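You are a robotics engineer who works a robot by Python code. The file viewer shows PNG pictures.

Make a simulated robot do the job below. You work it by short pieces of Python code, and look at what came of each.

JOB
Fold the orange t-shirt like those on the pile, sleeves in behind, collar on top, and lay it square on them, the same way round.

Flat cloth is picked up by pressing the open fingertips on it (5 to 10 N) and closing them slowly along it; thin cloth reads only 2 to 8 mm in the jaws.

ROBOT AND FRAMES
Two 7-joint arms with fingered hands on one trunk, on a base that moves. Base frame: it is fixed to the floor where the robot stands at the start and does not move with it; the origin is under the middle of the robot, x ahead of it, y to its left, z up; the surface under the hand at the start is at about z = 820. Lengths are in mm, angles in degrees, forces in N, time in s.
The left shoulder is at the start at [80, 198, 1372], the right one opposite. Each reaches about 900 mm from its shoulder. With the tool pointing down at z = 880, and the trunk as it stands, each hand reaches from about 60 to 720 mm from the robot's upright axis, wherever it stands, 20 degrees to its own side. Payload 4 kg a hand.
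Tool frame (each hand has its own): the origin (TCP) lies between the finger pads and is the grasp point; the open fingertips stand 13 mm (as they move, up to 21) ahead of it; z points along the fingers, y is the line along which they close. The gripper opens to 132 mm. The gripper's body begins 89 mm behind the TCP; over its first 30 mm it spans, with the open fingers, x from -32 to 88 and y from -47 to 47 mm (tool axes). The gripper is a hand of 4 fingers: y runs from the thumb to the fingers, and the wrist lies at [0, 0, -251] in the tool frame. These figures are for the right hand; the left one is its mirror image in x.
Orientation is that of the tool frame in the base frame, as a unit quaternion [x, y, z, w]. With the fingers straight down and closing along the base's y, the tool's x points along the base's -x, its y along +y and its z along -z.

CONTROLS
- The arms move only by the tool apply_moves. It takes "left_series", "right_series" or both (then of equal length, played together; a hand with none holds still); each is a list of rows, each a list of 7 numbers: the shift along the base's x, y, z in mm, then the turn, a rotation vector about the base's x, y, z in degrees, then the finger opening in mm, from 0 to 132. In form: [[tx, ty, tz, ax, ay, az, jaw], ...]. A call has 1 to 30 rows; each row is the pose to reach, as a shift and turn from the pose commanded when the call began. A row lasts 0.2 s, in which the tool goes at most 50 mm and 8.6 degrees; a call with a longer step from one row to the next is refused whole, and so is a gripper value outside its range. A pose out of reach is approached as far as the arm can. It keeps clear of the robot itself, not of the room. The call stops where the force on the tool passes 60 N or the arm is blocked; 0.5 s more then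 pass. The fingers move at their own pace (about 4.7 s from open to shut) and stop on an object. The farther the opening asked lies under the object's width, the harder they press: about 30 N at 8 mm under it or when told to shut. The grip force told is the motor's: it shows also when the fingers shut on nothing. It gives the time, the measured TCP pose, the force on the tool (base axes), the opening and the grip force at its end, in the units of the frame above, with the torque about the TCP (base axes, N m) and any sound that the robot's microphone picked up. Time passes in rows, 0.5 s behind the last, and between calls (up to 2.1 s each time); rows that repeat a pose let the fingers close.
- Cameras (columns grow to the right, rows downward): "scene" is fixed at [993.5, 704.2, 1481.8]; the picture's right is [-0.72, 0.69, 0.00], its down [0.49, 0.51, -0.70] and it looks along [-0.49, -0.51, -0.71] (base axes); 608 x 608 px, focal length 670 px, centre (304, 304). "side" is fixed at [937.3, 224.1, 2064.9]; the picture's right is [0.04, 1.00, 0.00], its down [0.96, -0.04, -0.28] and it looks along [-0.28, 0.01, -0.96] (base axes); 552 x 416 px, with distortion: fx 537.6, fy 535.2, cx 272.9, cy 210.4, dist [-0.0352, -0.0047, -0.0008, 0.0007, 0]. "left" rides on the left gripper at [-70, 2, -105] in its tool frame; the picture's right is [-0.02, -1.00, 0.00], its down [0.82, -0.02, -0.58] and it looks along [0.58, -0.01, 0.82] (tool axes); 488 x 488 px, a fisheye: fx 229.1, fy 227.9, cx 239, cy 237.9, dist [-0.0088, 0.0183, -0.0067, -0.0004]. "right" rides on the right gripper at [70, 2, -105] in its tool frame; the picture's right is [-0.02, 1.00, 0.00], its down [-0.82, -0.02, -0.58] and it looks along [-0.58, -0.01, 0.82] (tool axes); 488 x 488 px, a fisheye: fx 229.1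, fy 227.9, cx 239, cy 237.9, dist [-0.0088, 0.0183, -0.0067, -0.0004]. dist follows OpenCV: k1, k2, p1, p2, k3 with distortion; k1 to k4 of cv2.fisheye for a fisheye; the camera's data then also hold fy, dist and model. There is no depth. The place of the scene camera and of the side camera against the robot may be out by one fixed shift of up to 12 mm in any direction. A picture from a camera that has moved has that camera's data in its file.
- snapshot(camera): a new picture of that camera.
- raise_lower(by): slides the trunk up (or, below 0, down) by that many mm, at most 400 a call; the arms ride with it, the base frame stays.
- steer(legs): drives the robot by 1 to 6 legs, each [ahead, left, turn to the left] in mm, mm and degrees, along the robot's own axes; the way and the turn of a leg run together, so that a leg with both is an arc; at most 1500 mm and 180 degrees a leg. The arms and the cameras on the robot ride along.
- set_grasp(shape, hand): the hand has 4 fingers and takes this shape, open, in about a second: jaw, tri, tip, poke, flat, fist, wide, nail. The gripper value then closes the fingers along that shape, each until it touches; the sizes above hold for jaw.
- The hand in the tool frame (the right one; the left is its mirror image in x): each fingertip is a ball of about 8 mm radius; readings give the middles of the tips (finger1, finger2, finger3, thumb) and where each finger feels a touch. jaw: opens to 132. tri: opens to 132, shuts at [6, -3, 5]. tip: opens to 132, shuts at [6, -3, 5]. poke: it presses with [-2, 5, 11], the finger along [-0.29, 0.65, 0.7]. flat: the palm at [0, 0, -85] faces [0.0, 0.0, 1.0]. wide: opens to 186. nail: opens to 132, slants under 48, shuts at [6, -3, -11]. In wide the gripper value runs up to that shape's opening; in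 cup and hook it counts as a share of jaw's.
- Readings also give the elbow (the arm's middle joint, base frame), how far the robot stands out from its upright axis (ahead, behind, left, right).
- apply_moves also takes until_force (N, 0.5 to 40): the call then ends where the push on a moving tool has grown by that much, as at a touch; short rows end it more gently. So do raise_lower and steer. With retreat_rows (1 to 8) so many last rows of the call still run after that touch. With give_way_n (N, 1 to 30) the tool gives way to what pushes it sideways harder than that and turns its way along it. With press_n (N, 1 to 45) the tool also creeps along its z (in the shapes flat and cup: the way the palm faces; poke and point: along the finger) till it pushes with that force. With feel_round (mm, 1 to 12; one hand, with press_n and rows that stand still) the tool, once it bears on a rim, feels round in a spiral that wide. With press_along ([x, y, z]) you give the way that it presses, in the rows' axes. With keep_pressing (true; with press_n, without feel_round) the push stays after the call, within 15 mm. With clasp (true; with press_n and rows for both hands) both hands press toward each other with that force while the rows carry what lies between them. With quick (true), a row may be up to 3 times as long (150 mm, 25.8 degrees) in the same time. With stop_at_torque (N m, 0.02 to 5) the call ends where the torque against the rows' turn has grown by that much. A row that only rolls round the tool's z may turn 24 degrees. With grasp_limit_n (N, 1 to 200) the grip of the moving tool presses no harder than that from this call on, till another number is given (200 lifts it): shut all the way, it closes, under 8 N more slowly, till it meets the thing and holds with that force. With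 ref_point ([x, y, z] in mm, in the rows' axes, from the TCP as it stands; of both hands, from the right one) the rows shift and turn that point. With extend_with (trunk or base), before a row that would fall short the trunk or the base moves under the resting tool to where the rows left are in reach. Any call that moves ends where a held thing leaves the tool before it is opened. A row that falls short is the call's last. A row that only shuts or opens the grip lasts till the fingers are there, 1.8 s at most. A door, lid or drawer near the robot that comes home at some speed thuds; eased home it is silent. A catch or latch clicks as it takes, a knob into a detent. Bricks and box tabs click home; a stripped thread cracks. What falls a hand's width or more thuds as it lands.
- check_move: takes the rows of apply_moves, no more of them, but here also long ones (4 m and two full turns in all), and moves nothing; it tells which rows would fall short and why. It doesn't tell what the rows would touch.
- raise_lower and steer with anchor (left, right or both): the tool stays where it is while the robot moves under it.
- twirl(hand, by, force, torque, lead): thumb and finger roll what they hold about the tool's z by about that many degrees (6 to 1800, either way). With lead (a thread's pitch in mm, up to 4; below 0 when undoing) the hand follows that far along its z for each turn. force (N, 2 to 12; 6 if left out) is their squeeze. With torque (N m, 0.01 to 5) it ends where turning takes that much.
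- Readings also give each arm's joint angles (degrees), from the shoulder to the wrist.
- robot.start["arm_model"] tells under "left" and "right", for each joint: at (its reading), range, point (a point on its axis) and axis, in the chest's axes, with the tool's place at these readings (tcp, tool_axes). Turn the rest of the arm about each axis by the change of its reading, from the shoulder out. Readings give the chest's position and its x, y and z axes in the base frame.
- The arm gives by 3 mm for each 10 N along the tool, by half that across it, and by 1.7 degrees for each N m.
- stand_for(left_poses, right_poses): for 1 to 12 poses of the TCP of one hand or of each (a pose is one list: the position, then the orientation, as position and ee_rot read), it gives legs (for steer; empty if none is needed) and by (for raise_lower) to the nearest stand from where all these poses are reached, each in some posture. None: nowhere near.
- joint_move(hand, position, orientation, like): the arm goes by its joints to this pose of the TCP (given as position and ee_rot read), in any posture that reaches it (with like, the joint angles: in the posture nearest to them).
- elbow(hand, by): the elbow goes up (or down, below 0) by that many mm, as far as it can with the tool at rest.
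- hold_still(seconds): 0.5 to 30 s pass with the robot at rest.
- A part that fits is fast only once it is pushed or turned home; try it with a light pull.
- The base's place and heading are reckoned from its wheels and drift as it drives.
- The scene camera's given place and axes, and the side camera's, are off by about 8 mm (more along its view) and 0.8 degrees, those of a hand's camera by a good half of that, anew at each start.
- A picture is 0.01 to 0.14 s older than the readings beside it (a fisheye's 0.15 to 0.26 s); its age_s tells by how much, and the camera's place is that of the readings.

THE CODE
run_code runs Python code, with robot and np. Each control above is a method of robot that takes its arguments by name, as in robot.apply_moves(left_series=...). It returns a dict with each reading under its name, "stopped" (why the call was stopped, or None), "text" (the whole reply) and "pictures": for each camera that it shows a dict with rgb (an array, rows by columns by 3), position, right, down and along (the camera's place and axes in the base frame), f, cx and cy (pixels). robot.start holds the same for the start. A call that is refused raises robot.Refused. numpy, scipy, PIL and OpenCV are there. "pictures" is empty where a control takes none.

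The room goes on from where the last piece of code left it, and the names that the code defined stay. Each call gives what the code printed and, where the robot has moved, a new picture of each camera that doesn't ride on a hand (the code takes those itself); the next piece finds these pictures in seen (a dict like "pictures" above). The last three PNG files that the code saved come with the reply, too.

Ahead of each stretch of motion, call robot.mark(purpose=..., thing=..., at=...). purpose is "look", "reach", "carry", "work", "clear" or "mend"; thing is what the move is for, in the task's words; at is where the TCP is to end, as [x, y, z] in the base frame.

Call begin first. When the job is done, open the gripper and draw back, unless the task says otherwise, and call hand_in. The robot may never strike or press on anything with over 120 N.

Request:
begin()

```text
The code runs in /workdir/runs/start0.
time_s: 0.0
left_position: [374.5, 375.5, 1019.1]
left_ee_rot: [0.0, 1.0, 0.001, 0.001]
left_contact_force: [0.0, 0.0, 0.0]
left_ft_torque: [0.0, 0.0, 0.0]
left_gripper_width: 131.9
left_gripper_force: 0.1
left_shape: jaw
left_fingertips: [[-17.8, 74.2, 5.4], [17.3, 74.4, 5.1], [17.9, -73.9, 5.1], [-18.0, -73.9, 5.5]]
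left_joint angles: [31.2, -39.6, 93.1, 62.1, 66.1, -155.0, 124.8]
left_elbow: [122.0, 223.0, 1172.0]
right_position: [647.9, 25.2, 1127.6]
right_ee_rot: [0.0, 1.0, -0.001, 0.0]
right_contact_force: [0.0, 0.0, 0.0]
right_ft_torque: [0.0, 0.0, 0.0]
right_gripper_width: 131.9
right_gripper_force: 0.0
right_shape: jaw
right_fingertips: [[18.1, 74.0, 5.2], [-17.8, 73.9, 4.6], [-18.3, -73.8, 4.6], [17.8, -74.9, 5.0]]
right_joint angles: [-21.4, 79.4, -26.8, 65.7, 74.4, -164.2, 5.8]
right_elbow: [377.9, -80.0, 1268.0]
trunk travel left (down, up): [-782.0, 58.0]
robot x, y, heading: [-2.7, 1.0, -0.1]
stands out: [700.0, 280.0, 460.0, 280.0]
chest position: [3.5, 1.5, 1372.2]
chest axes: [[1.0, 0.0, -0.0026], [0.0, 1.0, -0.0011], [0.0026, 0.0011, 1.0]]
at 0 s; pictures: scene, side
```

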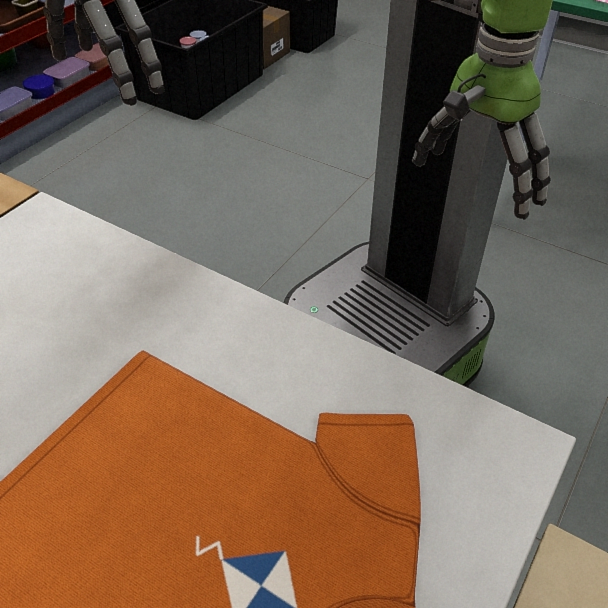

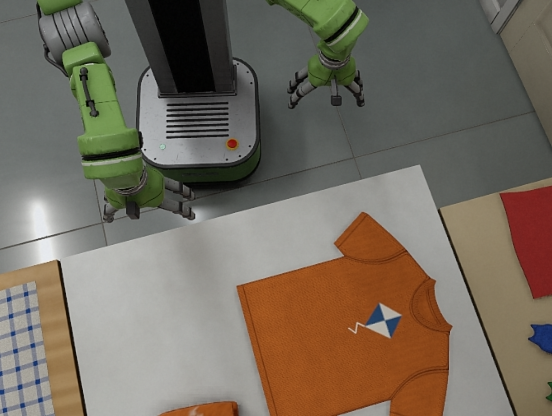

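```python
from PIL import Image
import json
print(robot.start.keys())
for k,v in robot.start['pictures'].items():
    print(k,{a:b for a,b in v.items() if a!='rgb'})
print(robot.start['arm_model'])
P={}
for c in ['left','right','side','scene']:
    r=robot.snapshot(camera=c)
    P[c]=r['pictures'][c]
    print(c,{a:b for a,b in P[c].items() if a!='rgb'})
def save(p,name,s=2):
    im=Image.fromarray(np.asarray(p['rgb'] if isinstance(p,dict) else p).astype(np.uint8))
    im=im.resize((int(im.width*s),int(im.height*s)),Image.LANCZOS); im.save(name)
save(P['left'],'l.png');save(P['right'],'r.png');save(P['side'],'s.png')
```

```text
dict_keys(['stopped', 'text', 'time_s', 'left_position', 'left_ee_rot', 'left_contact_force', 'left_ft_torque', 'left_gripper_width', 'left_gripper_force', 'left_shape', 'left_fingertips', 'left_joint angles', 'left_elbow', 'right_position', 'right_ee_rot', 'right_contact_force', 'right_ft_torque', 'right_gripper_width', 'right_gripper_force', 'right_shape', 'right_fingertips', 'right_joint angles', 'right_elbow', 'trunk travel left (down, up)', 'robot x, y, heading', 'stands out', 'chest position', 'chest axes', 'pictures', 'arm_model'])
scene {'position': array([ 993.5,  704.2, 1481.8]), 'right': array([-0.7227,  0.6912,  0.    ]), 'down': array([ 0.4902,  0.5126, -0.705 ]), 'along': array([-0.4873, -0.5095, -0.7092]), 'f': 670.0, 'cx': 304.0, 'cy': 304.0, 'age_s': 0.113}
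right {'position': array([ 578.2,   27.4, 1231.7]), 'right': array([ 0.025 ,  0.9997, -0.0018]), 'down': array([ 0.8166, -0.0195,  0.577 ]), 'along': array([ 0.5767, -0.016 , -0.8168]), 'f': 229.1, 'cx': 239.0, 'cy': 237.9, 'fy': 227.9, 'dist': array([-0.0088,  0.0183, -0.0067, -0.0004]), 'model': 'fisheye', 'age_s': 0.208}
left {'position': array([ 443.8,  376.7, 1124.5]), 'right': array([ 2.430e-02, -9.997e-01, -6.000e-04]), 'down': array([-0.8162, -0.0202,  0.5775]), 'along': array([-0.5773, -0.0136, -0.8165]), 'f': 229.1, 'cx': 239.0, 'cy': 237.9, 'fy': 227.9, 'dist': array([-0.0088,  0.0183, -0.0067, -0.0004]), 'model': 'fisheye', 'age_s': 0.161}
side {'position': array([ 937.3,  224.1, 2064.9]), 'right': array([0.039 , 0.9992, 0.    ]), 'down': array([ 0.959 , -0.0375, -0.2809]), 'along': array([-0.2807,  0.011 , -0.9597]), 'f': 537.6, 'cx': 272.9, 'cy': 210.4, 'fy': 535.2, 'dist': array([-0.0352, -0.0047, -0.0008,  0.0007,  0.    ]), 'model': 'radial', 'age_s': 0.081}
{'left': {'at': [31.23, -39.57, 93.14, 62.13, 66.11, -154.99, 124.83], 'range': [[-107.0, 107.0], [-66.0, 124.0], [-26.0, 95.0], [2.0, 147.0], [-164.0, 164.0], [-164.0, 164.0], [-172.0, 172.0]], 'point': [[76.2, 195.9, 100.6], [76.5, 196.1, 0.5], [-14.7, 140.7, -129.2], [119.3, 221.9, -199.5], [207.9, 275.6, -189.4], [367.6, 372.5, -98.9], [368.0, 372.7, -168.9]], 'axis': [[-0.0026, -0.0011, 1.0], [0.5184, -0.8551, 0.0004], [0.5184, -0.8551, 0.0004], [0.5184, -0.8551, 0.0004], [-0.7695, -0.4667, -0.436], [-0.4984, -0.712, 0.4946], [-0.0067, -0.0031, 1.0]], 'slides': [False, False, False, False, False, False, False], 'tcp': [369.2, 373.3, -350.3], 'tool_axes': [[-1.0, 0.0007, -0.0067], [0.0006, 1.0, 0.0031], [0.0067, 0.0031, -1.0]]}, 'right': {'at': [-21.45, 79.37, -26.8, 65.71, 74.38, -164.18, 5.84],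 'range': [[-107.0, 107.0], [-66.0, 124.0], [-26.0, 95.0], [2.0, 147.0], [-164.0, 164.0], [-164.0, 164.0], [-172.0, 172.0]], 'point': [[76.2, -199.1, 100.2], [76.5, -199.0, 0.1], [230.2, -138.6, -30.4], [374.9, -81.8, -103.4], [470.8, -44.1, -88.6], [640.6, 22.6, 10.2], [641.0, 22.6, -59.8]], 'axis': [[0.0026, 0.0011, -1.0], [0.3656, -0.9308, -0.0001], [0.3656, -0.9308, -0.0001], [0.3656, -0.9308, -0.0001], [0.8184, 0.3215, 0.4763], [0.8643, 0.089, -0.495], [0.0059, 0.0007, -1.0]], 'slides': [False, False, False, False, False, False, False], 'tcp': [642.0, 22.8, -241.1], 'tool_axes': [[-1.0, -0.0006, -0.0059], [-0.0006, 1.0, 0.0007], [0.0059, 0.0007, -1.0]]}}
left {'position': array([ 443.8,  376.7, 1124.5]), 'right': array([ 2.430e-02, -9.997e-01, -6.000e-04]), 'down': array([-0.8162, -0.0202,  0.5775]), 'along': array([-0.5773, -0.0136, -0.8165]), 'f': 229.1, 'cx': 239.0, 'cy': 237.9, 'fy': 227.9, 'dist': array([-0.0088,  0.0183, -0.0067, -0.0004]), 'model': 'fisheye', 'age_s': 0.161}
right {'position': array([ 578.2,   27.4, 1231.7]), 'right': array([ 0.025 ,  0.9997, -0.0018]), 'down': array([ 0.8166, -0.0195,  0.577 ]), 'along': array([ 0.5767, -0.016 , -0.8168]), 'f': 229.1, 'cx': 239.0, 'cy': 237.9, 'fy': 227.9, 'dist': array([-0.0088,  0.0183, -0.0067, -0.0004]), 'model': 'fisheye', 'age_s': 0.208}
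side {'position': array([ 937.3,  224.1, 2064.9]), 'right': array([0.039 , 0.9992, 0.    ]), 'down': array([ 0.959 , -0.0375, -0.2809]), 'along': array([-0.2807,  0.011 , -0.9597]), 'f': 537.6, 'cx': 272.9, 'cy': 210.4, 'fy': 535.2, 'dist': array([-0.0352, -0.0047, -0.0008,  0.0007,  0.    ]), 'model': 'radial', 'age_s': 0.081}
scene {'position': array([ 993.5,  704.2, 1481.8]), 'right': array([-0.7227,  0.6912,  0.    ]), 'down': array([ 0.4902,  0.5126, -0.705 ]), 'along': array([-0.4873, -0.5095, -0.7092]), 'f': 670.0, 'cx': 304.0, 'cy': 304.0, 'age_s': 0.113}
at 0 s; pictures: l.png, r.png, s.png
```

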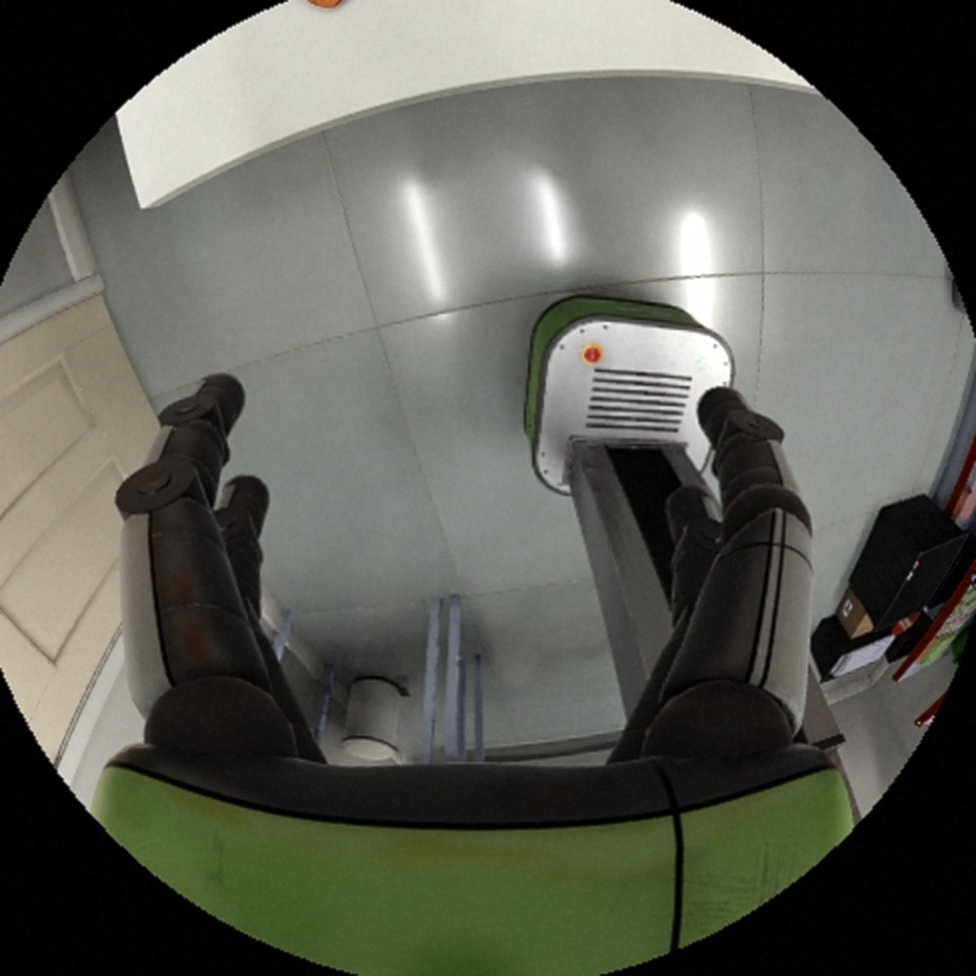

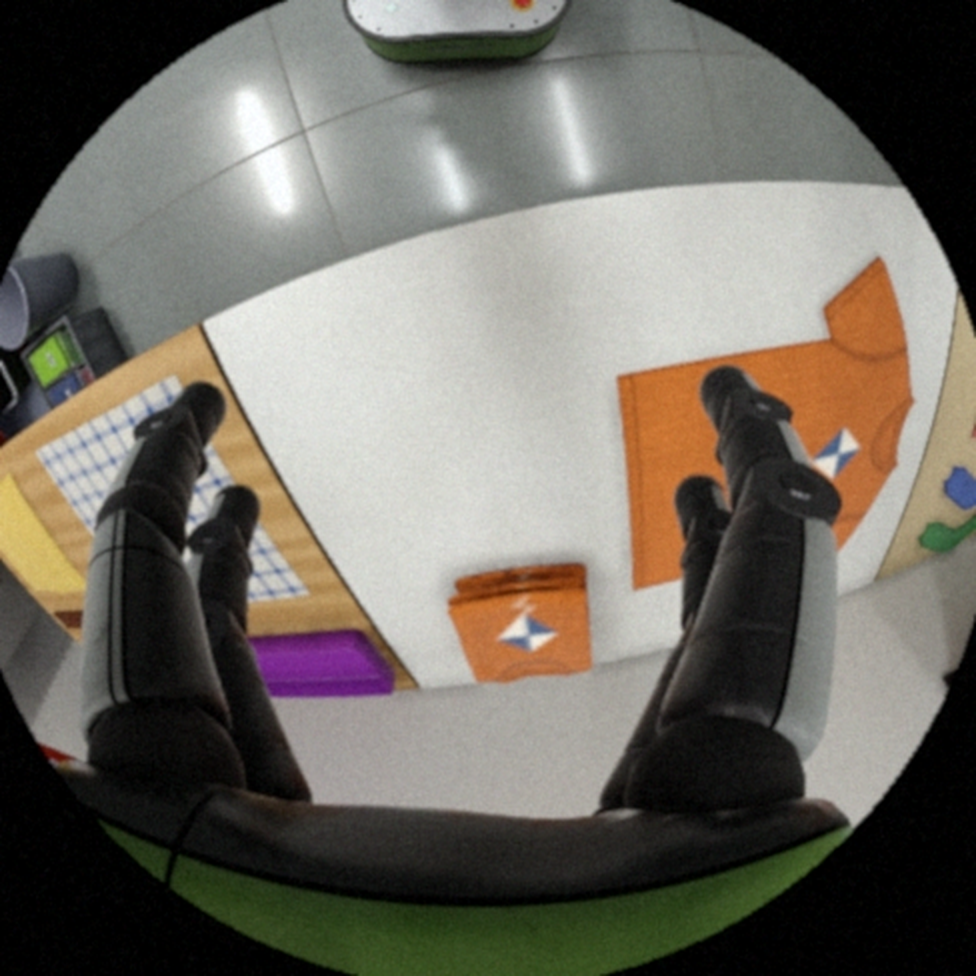

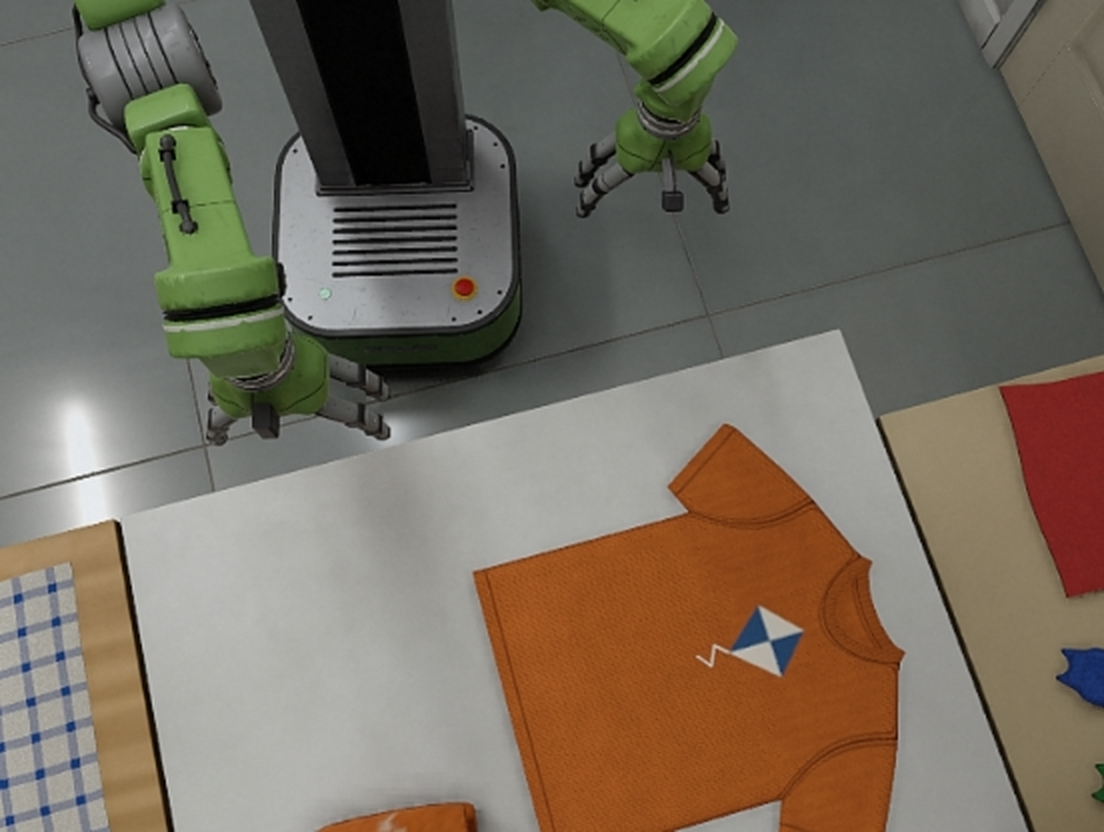

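```python
import cv2
from PIL import ImageDraw
from scipy.spatial.transform import Rotation as Rot
def proj(p,X):
    X=np.asarray(X,float); d=X-np.asarray(p['position'])
    x=d@np.asarray(p['right']); y=d@np.asarray(p['down']); z=d@np.asarray(p['along'])
    fx=p['f']; fy=p.get('fy',fx); m=p.get('model')
    if m=='fisheye':
        r=np.hypot(x,y)+1e-9; th=np.arctan2(r,z); k=p['dist']
        td=th*(1+k[0]*th**2+k[1]*th**4+k[2]*th**6+k[3]*th**8)
        u=x/r*td; v=y/r*td
        u=np.where(th>1.35,1e4,u)
    else:
        u=x/z; v=y/z
        if m=='radial':
            k1,k2,p1,p2,k3=p['dist']; r2=u*u+v*v; s=1+k1*r2+k2*r2**2+k3*r2**3
            u,v=u*s+2*p1*u*v+p2*(r2+2*u*u), v*s+p1*(r2+2*v*v)+2*p2*u*v
        u=np.where(z<=0,1e4,u)
    return np.stack([fx*u+p['cx'],fy*v+p['cy']],-1)
def ray(p,uv):
    uv=np.asarray(uv,float).reshape(-1,1,2); fx=p['f']; fy=p.get('fy',fx); m=p.get('model')
    K=np.array([[fx,0,p['cx']],[0,fy,p['cy']],[0,0,1]])
    if m=='fisheye': n=cv2.fisheye.undistortPoints(uv,K,np.asarray(p['dist'],float))
    elif m=='radial': n=cv2.undistortPoints(uv,K,np.asarray(p['dist'],float))
    else: n=cv2.undistortPoints(uv,K,np.zeros(5))
    n=n.reshape(-1,2)
    d=n[:,:1]*np.asarray(p['right'])+n[:,1:]*np.asarray(p['down'])+np.asarray(p['along'])
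    return d/np.linalg.norm(d,axis=1,keepdims=True)
def hit(p,uv,z=820):
    d=ray(p,uv); o=np.asarray(p['position'])
    return o+d*((z-o[2])/d[:,2])[:,None]
def ortho(p,name,xr=(500,1400),yr=(-400,900),z=820,s=1.0,grid=100,pts=None):
    # up = +x, left=+y
    xs=np.arange(xr[1],xr[0],-1/s); ys=np.arange(yr[1],yr[0],-1/s)
    X,Y=np.meshgrid(xs,ys,indexing='ij')
    uv=proj(p,np.stack([X,Y,np.full_like(X,z)],-1)).astype(np.float32)
    im=cv2.remap(np.ascontiguousarray(p['rgb']).astype(np.uint8),uv[...,0],uv[...,1],cv2.INTER_CUBIC)
    I=Image.fromarray(im); D=ImageDraw.Draw(I,'RGBA')
    if grid:
        for x in range(int(np.ceil(xr[0]/grid)*grid),xr[1],grid):
            D.line([(0,(xr[1]-x)*s),(I.width,(xr[1]-x)*s)],fill=(0,255,255,70)); D.text((2,(xr[1]-x)*s),str(x),fill=(0,255,255,255))
        for y in range(int(np.ceil(yr[0]/grid)*grid),yr[1],grid):
            D.line([((yr[1]-y)*s,0),((yr[1]-y)*s,I.height)],fill=(0,255,255,70)); D.text(((yr[1]-y)*s+2,2),str(y),fill=(0,255,255,255))
    if pts is not None:
        for q in pts:
            u,v=(yr[1]-q[1])*s,(xr[1]-q[0])*s; D.ellipse([u-3,v-3,u+3,v+3],outline=(0,255,0,255))
    if name: I.save(name)
    return im
P0=P
ortho(P['side'],'a.png',xr=(400,1400));ortho(P['right'],'b.png',xr=(400,1400));ortho(P['scene'],'c.png',xr=(400,1400));
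```

```text
at 0 s; pictures: a.png, b.png, c.png
```

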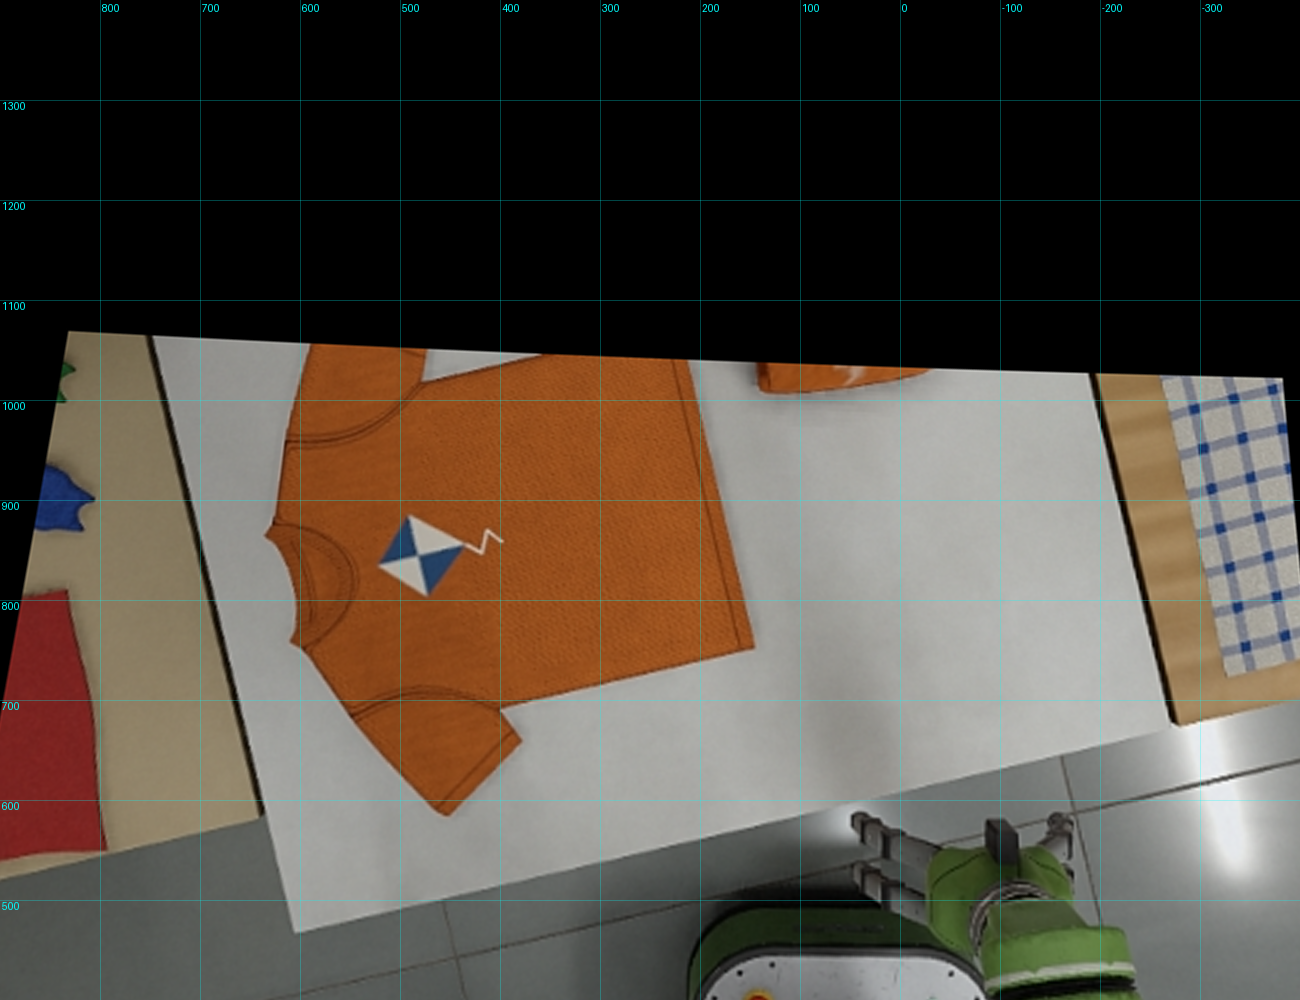

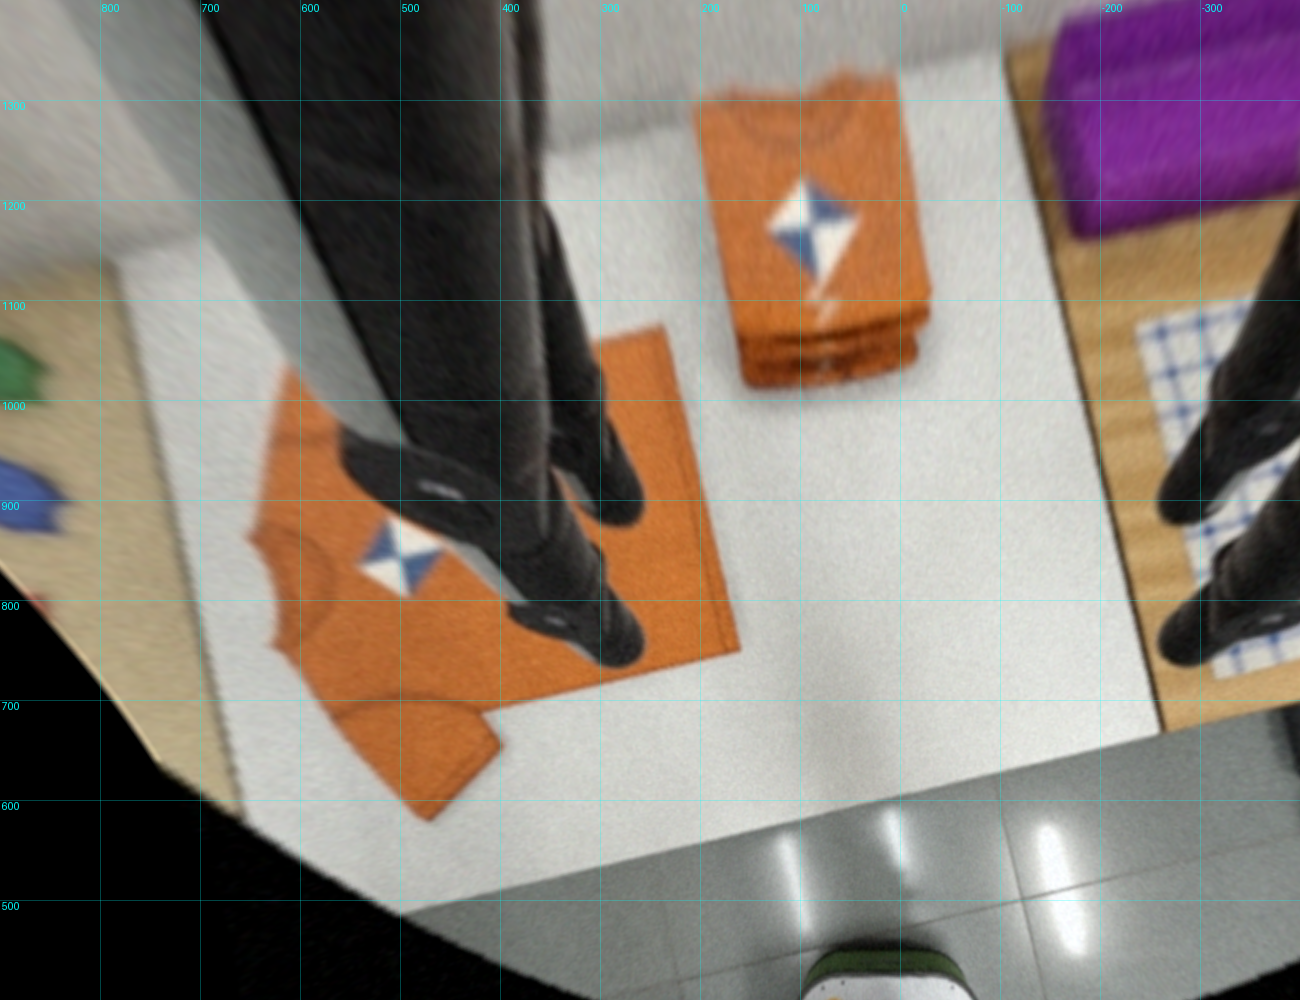

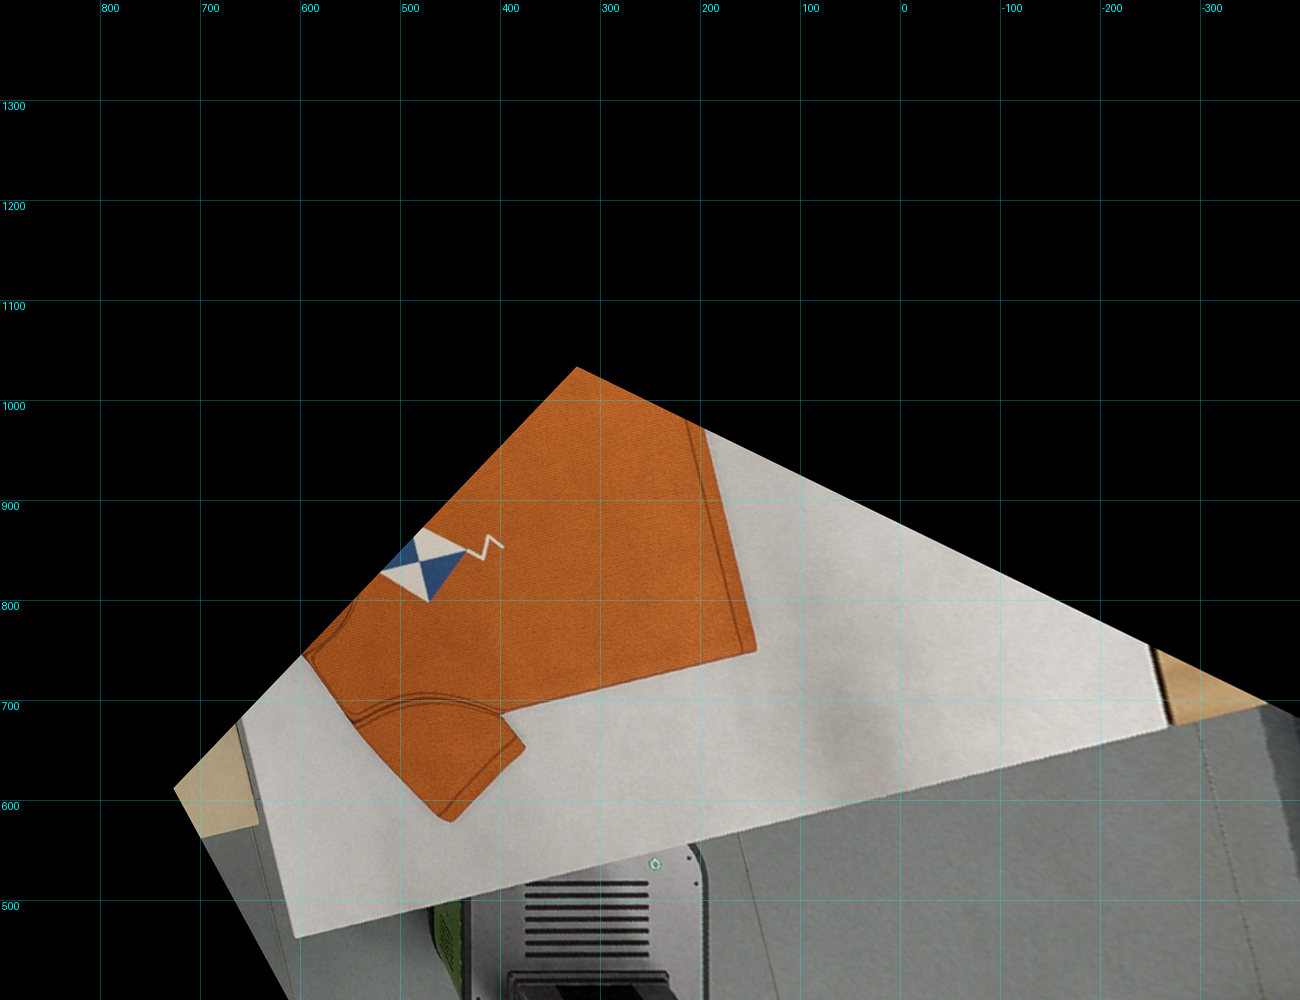

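```python
def crop(p,box,name,s=6):
    im=Image.fromarray(np.asarray(p['rgb']).astype(np.uint8)).crop(box); im=im.resize((im.width*s,im.height*s),Image.BICUBIC); im.save(name)
# average several standing shots to cut the grain
def avg(c,n=6):
    L=[robot.snapshot(camera=c)['pictures'][c] for _ in range(n)]
    q=dict(L[-1]); q['rgb']=np.clip(np.mean([l['rgb'].astype(float) for l in L],0),0,255).astype(np.uint8); return q
R0=avg('right',10); S0=avg('side',4); C0=avg('scene',4)
crop(R0,(205,265,315,355),'a.png',10)
crop(S0,(110,0,290,200),'b.png',5)
crop(C0,(270,180,520,400),'c.png',4)
```

```text
at 0 s; pictures: a.png, b.png, c.png
```

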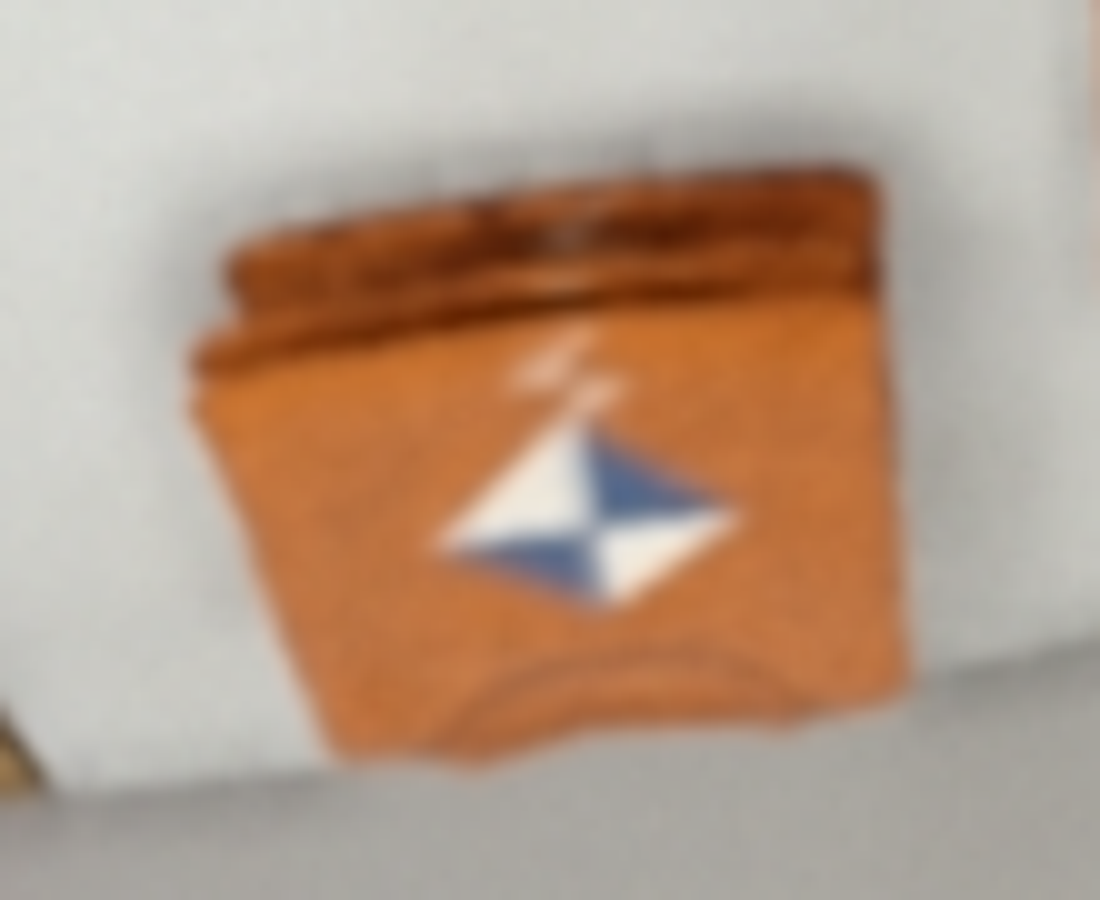

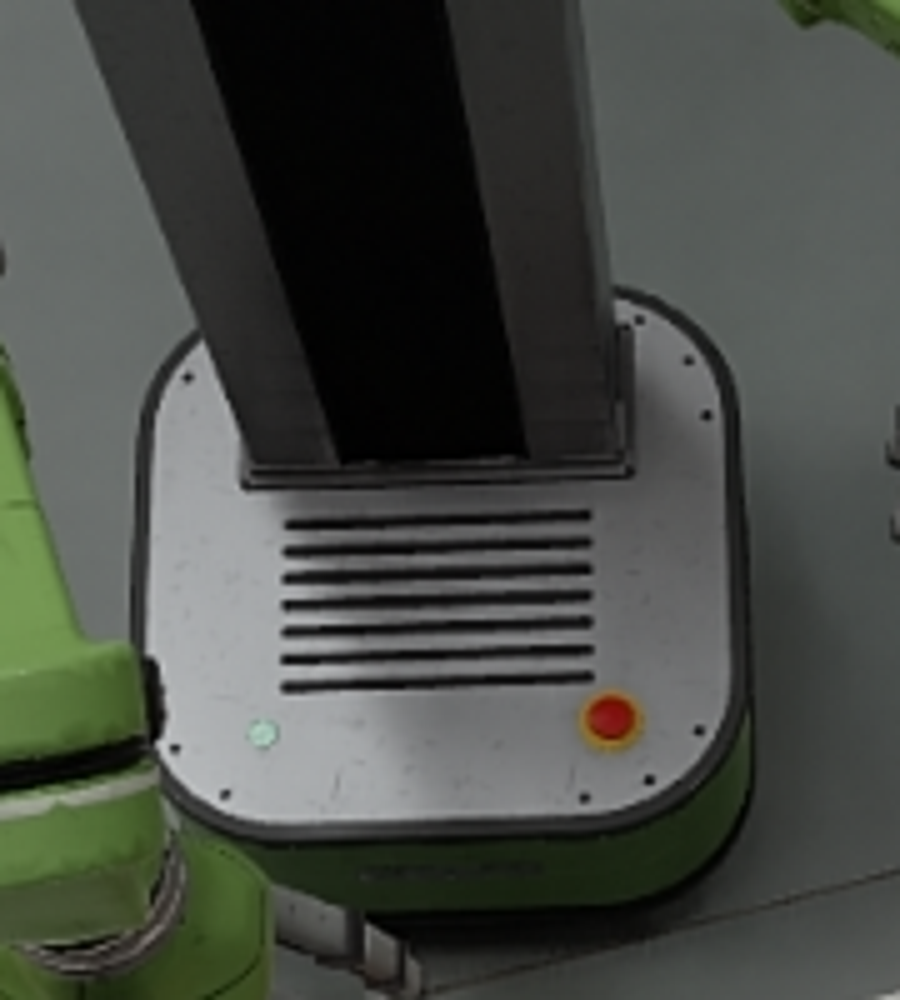

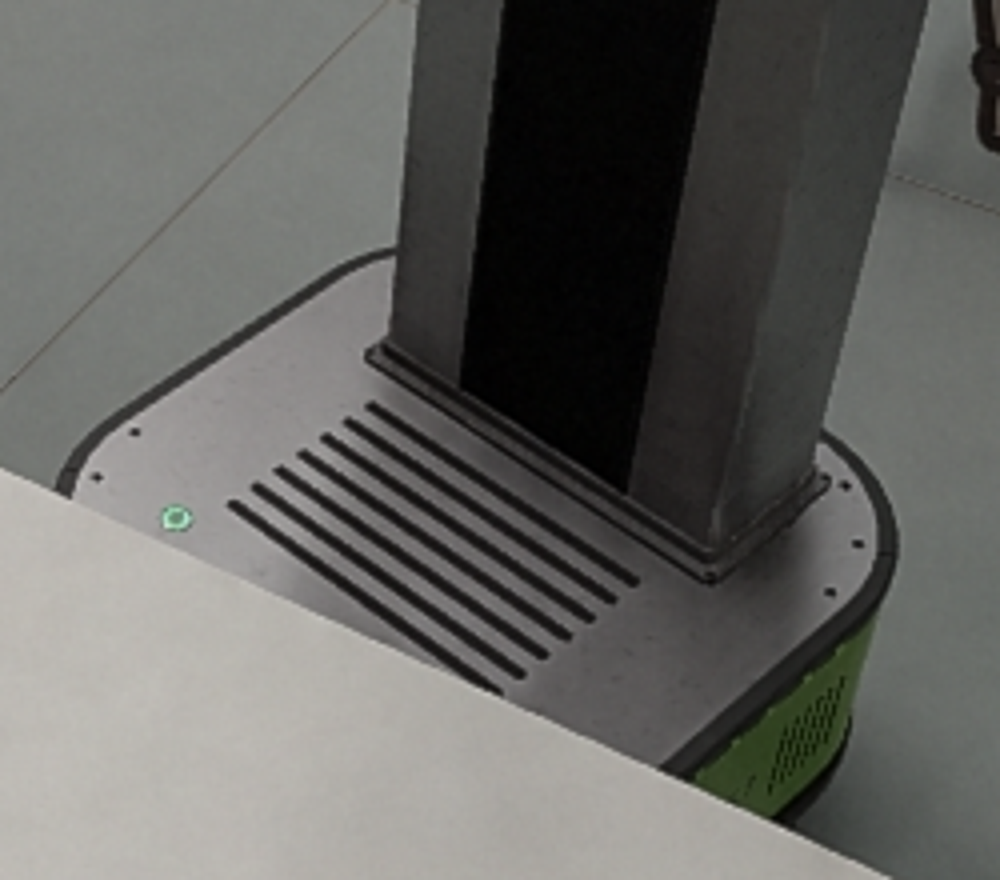

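```python
def tri(*obs):
    A=np.zeros((3,3)); b=np.zeros(3); L=[]
    for p,uv in obs:
        d=ray(p,uv)[0]; o=np.asarray(p['position']); M=np.eye(3)-np.outer(d,d); A+=M; b+=M@o; L.append((M,o))
    X=np.linalg.solve(A,b); return X.round(1),[round(float(np.linalg.norm(M@(X-o))),1) for M,o in L]
print('col',tri((S0,(110+628/5,470/5)),(C0,(270+710/4,180+575/4))))
print('col',tri((S0,(110+245/5,482/5)),(C0,(270+372/4,180+355/4))))
print('led',tri((S0,(110+262/5,733/5)),(C0,(270+176/4,180+518/4))))
# shirt points
print('hem near',tri((S0,(236.5,286)),(C0,(145,350.5))), tri((S0,(236.5,286)),(R0,(308.5,188))))
print('table corner',tri((S0,(419.5,164.5)),(C0,(576,437))))
print('table corner',tri((S0,(60,259.5)),(C0,(40,192))),tri((S0,(60,259.5)),(R0,(101.5,161))))
print('kite',tri((S0,(383.5,320.5)),(C0,(260.5,585))))
for z in (820,850,860,870,880):
    q=hit(R0,[(205+x/10-.5,265+y/10-.5) for x,y in [(425,548),(750,515),(585,405),(615,610),(190,400),(882,295),(912,690),(335,765)]],z)
    print(z,'kite w',np.linalg.norm(q[0]-q[1]).round(1),'kite l',np.linalg.norm(q[2]-q[3]).round(1),'w',np.linalg.norm(q[4]-q[5]).round(),np.linalg.norm(q[6]-q[7]).round(),'l',np.linalg.norm(q[5]-q[6]).round(),np.linalg.norm(q[4]-q[7]).round(),q[4:,:2].round().tolist())
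ortho(S0,'a.png',xr=(560,1080),yr=(100,680),s=2,grid=50);
```

```text
col (array([-52.9, 124.4, 261.8]), [2.4, 2.4])
col (array([ -57.7, -164.4,  254.9]), [1.5, 1.5])
led (array([ 145.9, -147.7,  252. ]), [2.1, 2.1])
hem near (array([750.7, 147.6, 820.9]), [2.8, 2.8]) (array([750.7, 152.6, 827.3]), [6.5, 6.5])
table corner (array([469.9, 605.3, 828.6]), [2.1, 2.1])
table corner (array([ 674.2, -270.7,  817.3]), [0.4, 0.4]) (array([ 672. , -276.3,  797.1]), [2.7, 2.7])
kite (array([842.8, 480.8, 822.6]), [3.4, 3.4])
820 kite w 102.0 kite l 114.4 w 200.0 208.0 l 228.0 225.0 [[1104.0, -31.0], [1065.0, 165.0], [1289.0, 209.0], [1326.0, 4.0]]
850 kite w 94.6 kite l 106.0 w 185.0 193.0 l 212.0 208.0 [[1066.0, -27.0], [1030.0, 155.0], [1237.0, 196.0], [1272.0, 6.0]]
860 kite w 92.1 kite l 103.3 w 180.0 188.0 l 206.0 203.0 [[1053.0, -26.0], [1018.0, 151.0], [1220.0, 192.0], [1254.0, 6.0]]
870 kite w 89.6 kite l 100.5 w 175.0 183.0 l 201.0 198.0 [[1040.0, -24.0], [1006.0, 148.0], [1203.0, 187.0], [1235.0, 7.0]]
880 kite w 87.1 kite l 97.7 w 171.0 178.0 l 195.0 192.0 [[1028.0, -23.0], [994.0, 145.0], [1186.0, 183.0], [1217.0, 8.0]]
at 0 s; pictures: a.png
```

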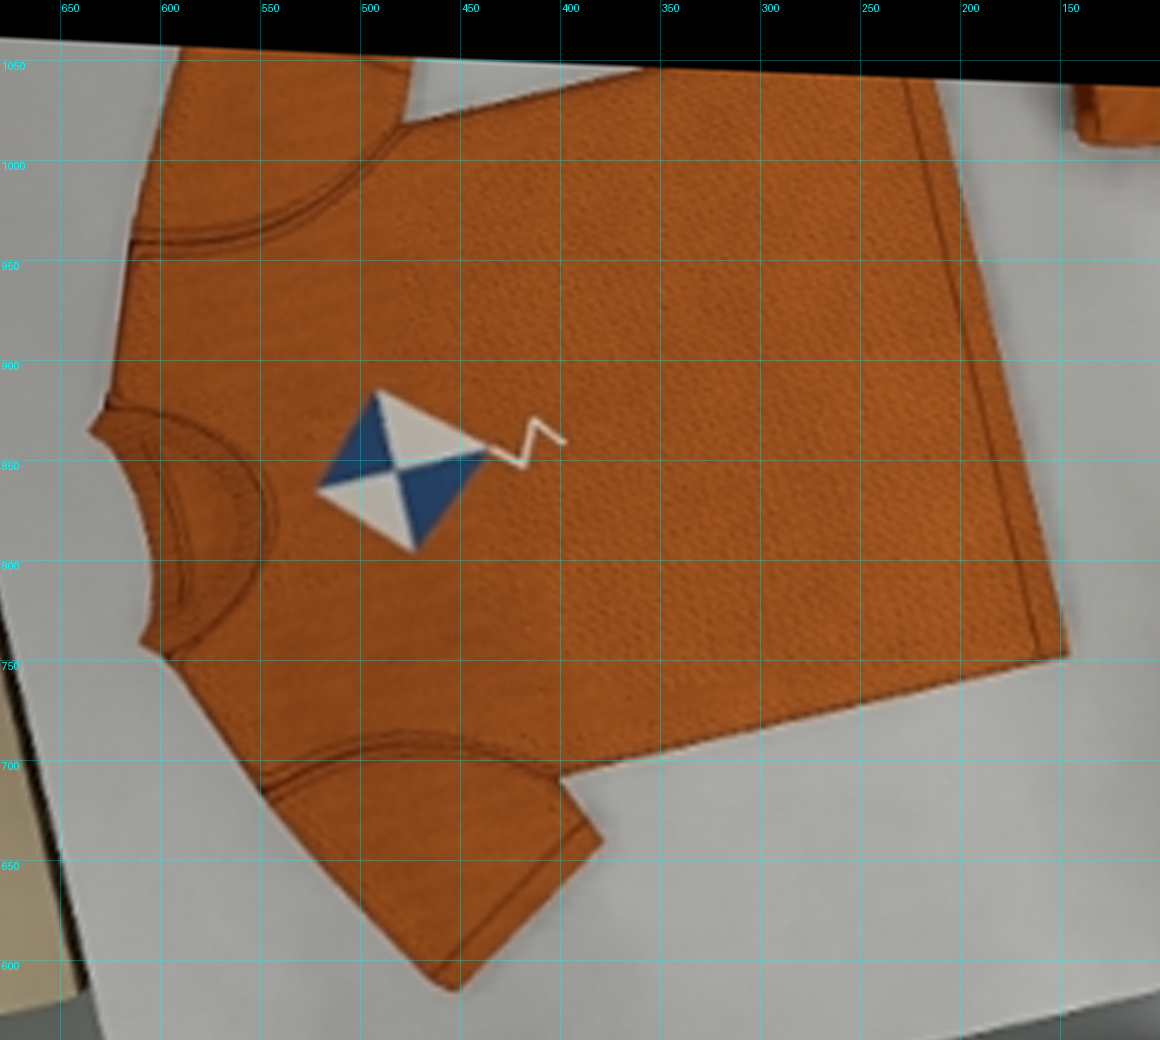

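```python
from scipy.optimize import least_squares
AM=robot.start['arm_model']
def fk(side,q,allp=False):
    m=AM[side]; R=np.eye(3); t=np.zeros(3); pts=[]
    for i in range(7):
        a=np.array(m['axis'][i]); a/=np.linalg.norm(a); p=np.array(m['point'][i])
        pts.append(R@p+t)
        Ri=Rot.from_rotvec(a*np.radians(q[i]-m['at'][i])).as_matrix()
        t=t+R@(p-Ri@p); R=R@Ri
    P_=R@np.array(m['tcp'])+t; Rt=R@np.array(m['tool_axes']).T
    return (P_,Rt,np.array(pts)) if allp else (P_,Rt)
def ik(side,p,R,q0,w=0.02):
    rg=np.array(AM[side]['range']); q0=np.clip(q0,rg[:,0]+1.01,rg[:,1]-1.01)
    def f(q):
        a,B=fk(side,q); return np.r_[a-p,Rot.from_matrix(R@B.T).as_rotvec()*300,w*(q-q0)]
    s=least_squares(f,q0,bounds=(rg[:,0]+1,rg[:,1]-1),max_nfev=60)
    return s.x,np.linalg.norm(s.fun[:6])
TH=13.2
def Rz(a): return Rot.from_euler('z',a,degrees=True).as_matrix()
def Ry(a): return Rot.from_euler('y',a,degrees=True).as_matrix()
def Rx(a): return Rot.from_euler('x',a,degrees=True).as_matrix()
RT=Rz(TH)
def T2B(p): return RT@np.asarray(p,float)
def B2T(p): return (RT.T@np.asarray(p,float).T).T
DOWN=np.diag([-1.,1,-1])
def toolR(yaw,tilt=0):  # table frame; tilt>0: fingers point ahead (+u)
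    return Ry(-tilt)@Rz(yaw)@DOWN
for side,v in (('left',370),('right',5)):
  for yaw in (90,-90):
    for u0,zc in ((450,1372),(450,1250)):
      print(side,yaw,u0,zc)
      q=np.array(AM[side]['at'])
      if side=='left': q[6]+= (-yaw if False else 0)
      for u,z,tl in ((1019,835,0),(850,1010,0),(1019,845,-30),(843,835,0),(1015,1010,0),(843,845,30)):
        p=np.array([u-u0-3,v-190,z-zc]); q,e=ik(side,p,toolR(yaw,tl),q)
        print('   ',u,z,tl,q.round(),round(e,1))
```

```text
left 90 450 1372
    1019 835 0 [ 10.  -3.  71.   3.  36. -74. 171.] 123.4
    850 1010 0 [  24.  -65.   94.   67.   48. -103.  171.] 176.3
    1019 845 -30 [  9.  76. -25.   3.  34. -84. 171.] 167.6
    843 835 0 [ 11.  66. -25.   3.  34. -72. 171.] 194.4
    1015 1010 0 [ 10.  89. -25.   3.  41. -88. 171.] 185.1
    843 845 30 [  4.  62. -25.   3.  25. -38. 171.] 266.2
left 90 450 1250
    1019 835 0 [ 12. -14.  94.   3.  40. -85. 171.] 156.1
    850 1010 0 [  28.  -65.   94.   83.   54. -115.  171.] 232.1
    1019 845 -30 [ 10.  85. -25.   3.  38. -97. 171.] 202.9
    843 835 0 [ 14.  77. -25.   3.  42. -92. 171.] 259.5
    1015 1010 0 [  12.  101.  -25.    3.   45. -100.  171.] 227.0
    843 845 30 [ 13.  79. -25.   3.  41. -78. 171.] 326.8
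left -90 450 1372
    1019 835 0 [  -2.   12.   37.   40.   35. -109.   37.] 0.0
    850 1010 0 [  -3.  -46.   94.   66.   63. -151.   66.] 0.0
    1019 845 -30 [  -2.   63.  -12.   19.   41. -118.   41.] 32.2
    843 835 0 [ -3.  70. -25.   3.  23. -81.  26.] 168.6
    1015 1010 0 [  -2.   95.  -25.    3.   32. -103.   34.] 103.4
    843 845 30 [-24.  58. -25.   3. -34. -45.  78.] 262.6
left -90 450 1250
    1019 835 0 [  -2.    9.   49.   49.   52. -138.   54.] 0.0
    850 1010 0 [  -3.  -49.   94.   82.   73. -163.   76.] 73.7
    1019 845 -30 [  -2.   62.    1.   21.   64. -152.   65.] 0.2
    843 835 0 [  -3.  -31.   59.   89.   73. -163.   76.] 0.0
    1015 1010 0 [  -2.   13.   86.   18.   73. -163.   75.] 0.0
    843 845 30 [ -5. -53.  50. 116.  28. -99.  35.] 0.0
right 90 450 1372
    1019 835 0 [  -2.   39.  -25.   82.   40. -119. -138.] 0.0
    850 1010 0 [  -3.  -41.   86.   73.   72. -162. -105.] 0.0
    1019 845 -30 [  -1.   63.  -12.   19.   41. -118. -139.] 32.2
    843 835 0 [  -3.   70.  -25.    3.   23.  -81. -154.] 168.6
    1015 1010 0 [  -2.   95.  -25.    3.   32. -103. -146.] 103.4
    843 845 30 [ -22.   59.  -25.    3.  -30.  -44. -107.] 263.1
right 90 450 1250
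    1019 835 0 [  -2.   40.  -19.   96.   72. -161. -107.] 0.0
    850 1010 0 [  -3.  -49.   94.   82.   73. -163. -104.] 74.0
    1019 845 -30 [  -1.   62.    0.   21.   64. -152. -115.] 0.2
    843 835 0 [  -3.  -31.   59.   89.   73. -163. -104.] 0.0
    1015 1010 0 [  -2.   14.   86.   18.   73. -163. -105.] 0.0
    843 845 30 [  -4.  -53.   50.  116.   28.  -99. -146.] 0.0
right -90 450 1372
    1019 835 0 [  -2.   39.  -25.   82.   40. -119.   42.] 0.0
    850 1010 0 [  -2.  -41.   86.   73.   72. -162.   75.] 0.0
    1019 845 -30 [  -1.   63.  -12.   19.   41. -118.   41.] 32.1
    843 835 0 [ -3.  70. -25.   3.  23. -81.  26.] 168.8
    1015 1010 0 [  -2.   95.  -25.    3.   32. -103.   34.] 103.5
    843 845 30 [-22.  59. -25.   3. -31. -44.  73.] 263.2
right -90 450 1250
    1019 835 0 [  -2.   43.  -25.   99.   71. -160.   72.] 0.0
    850 1010 0 [  -2.  -49.   94.   82.   73. -163.   76.] 74.0
    1019 845 -30 [  -1.   62.    1.   21.   64. -152.   65.] 0.2
    843 835 0 [  -3.  -31.   59.   89.   73. -163.   76.] 0.0
    1015 1010 0 [  -2.   13.   86.   18.   73. -163.   75.] 0.0
    843 845 30 [ -4. -53.  50. 116.  28. -99.  34.] 0.0
at 0 s; pictures: none, as the robot has not moved
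```

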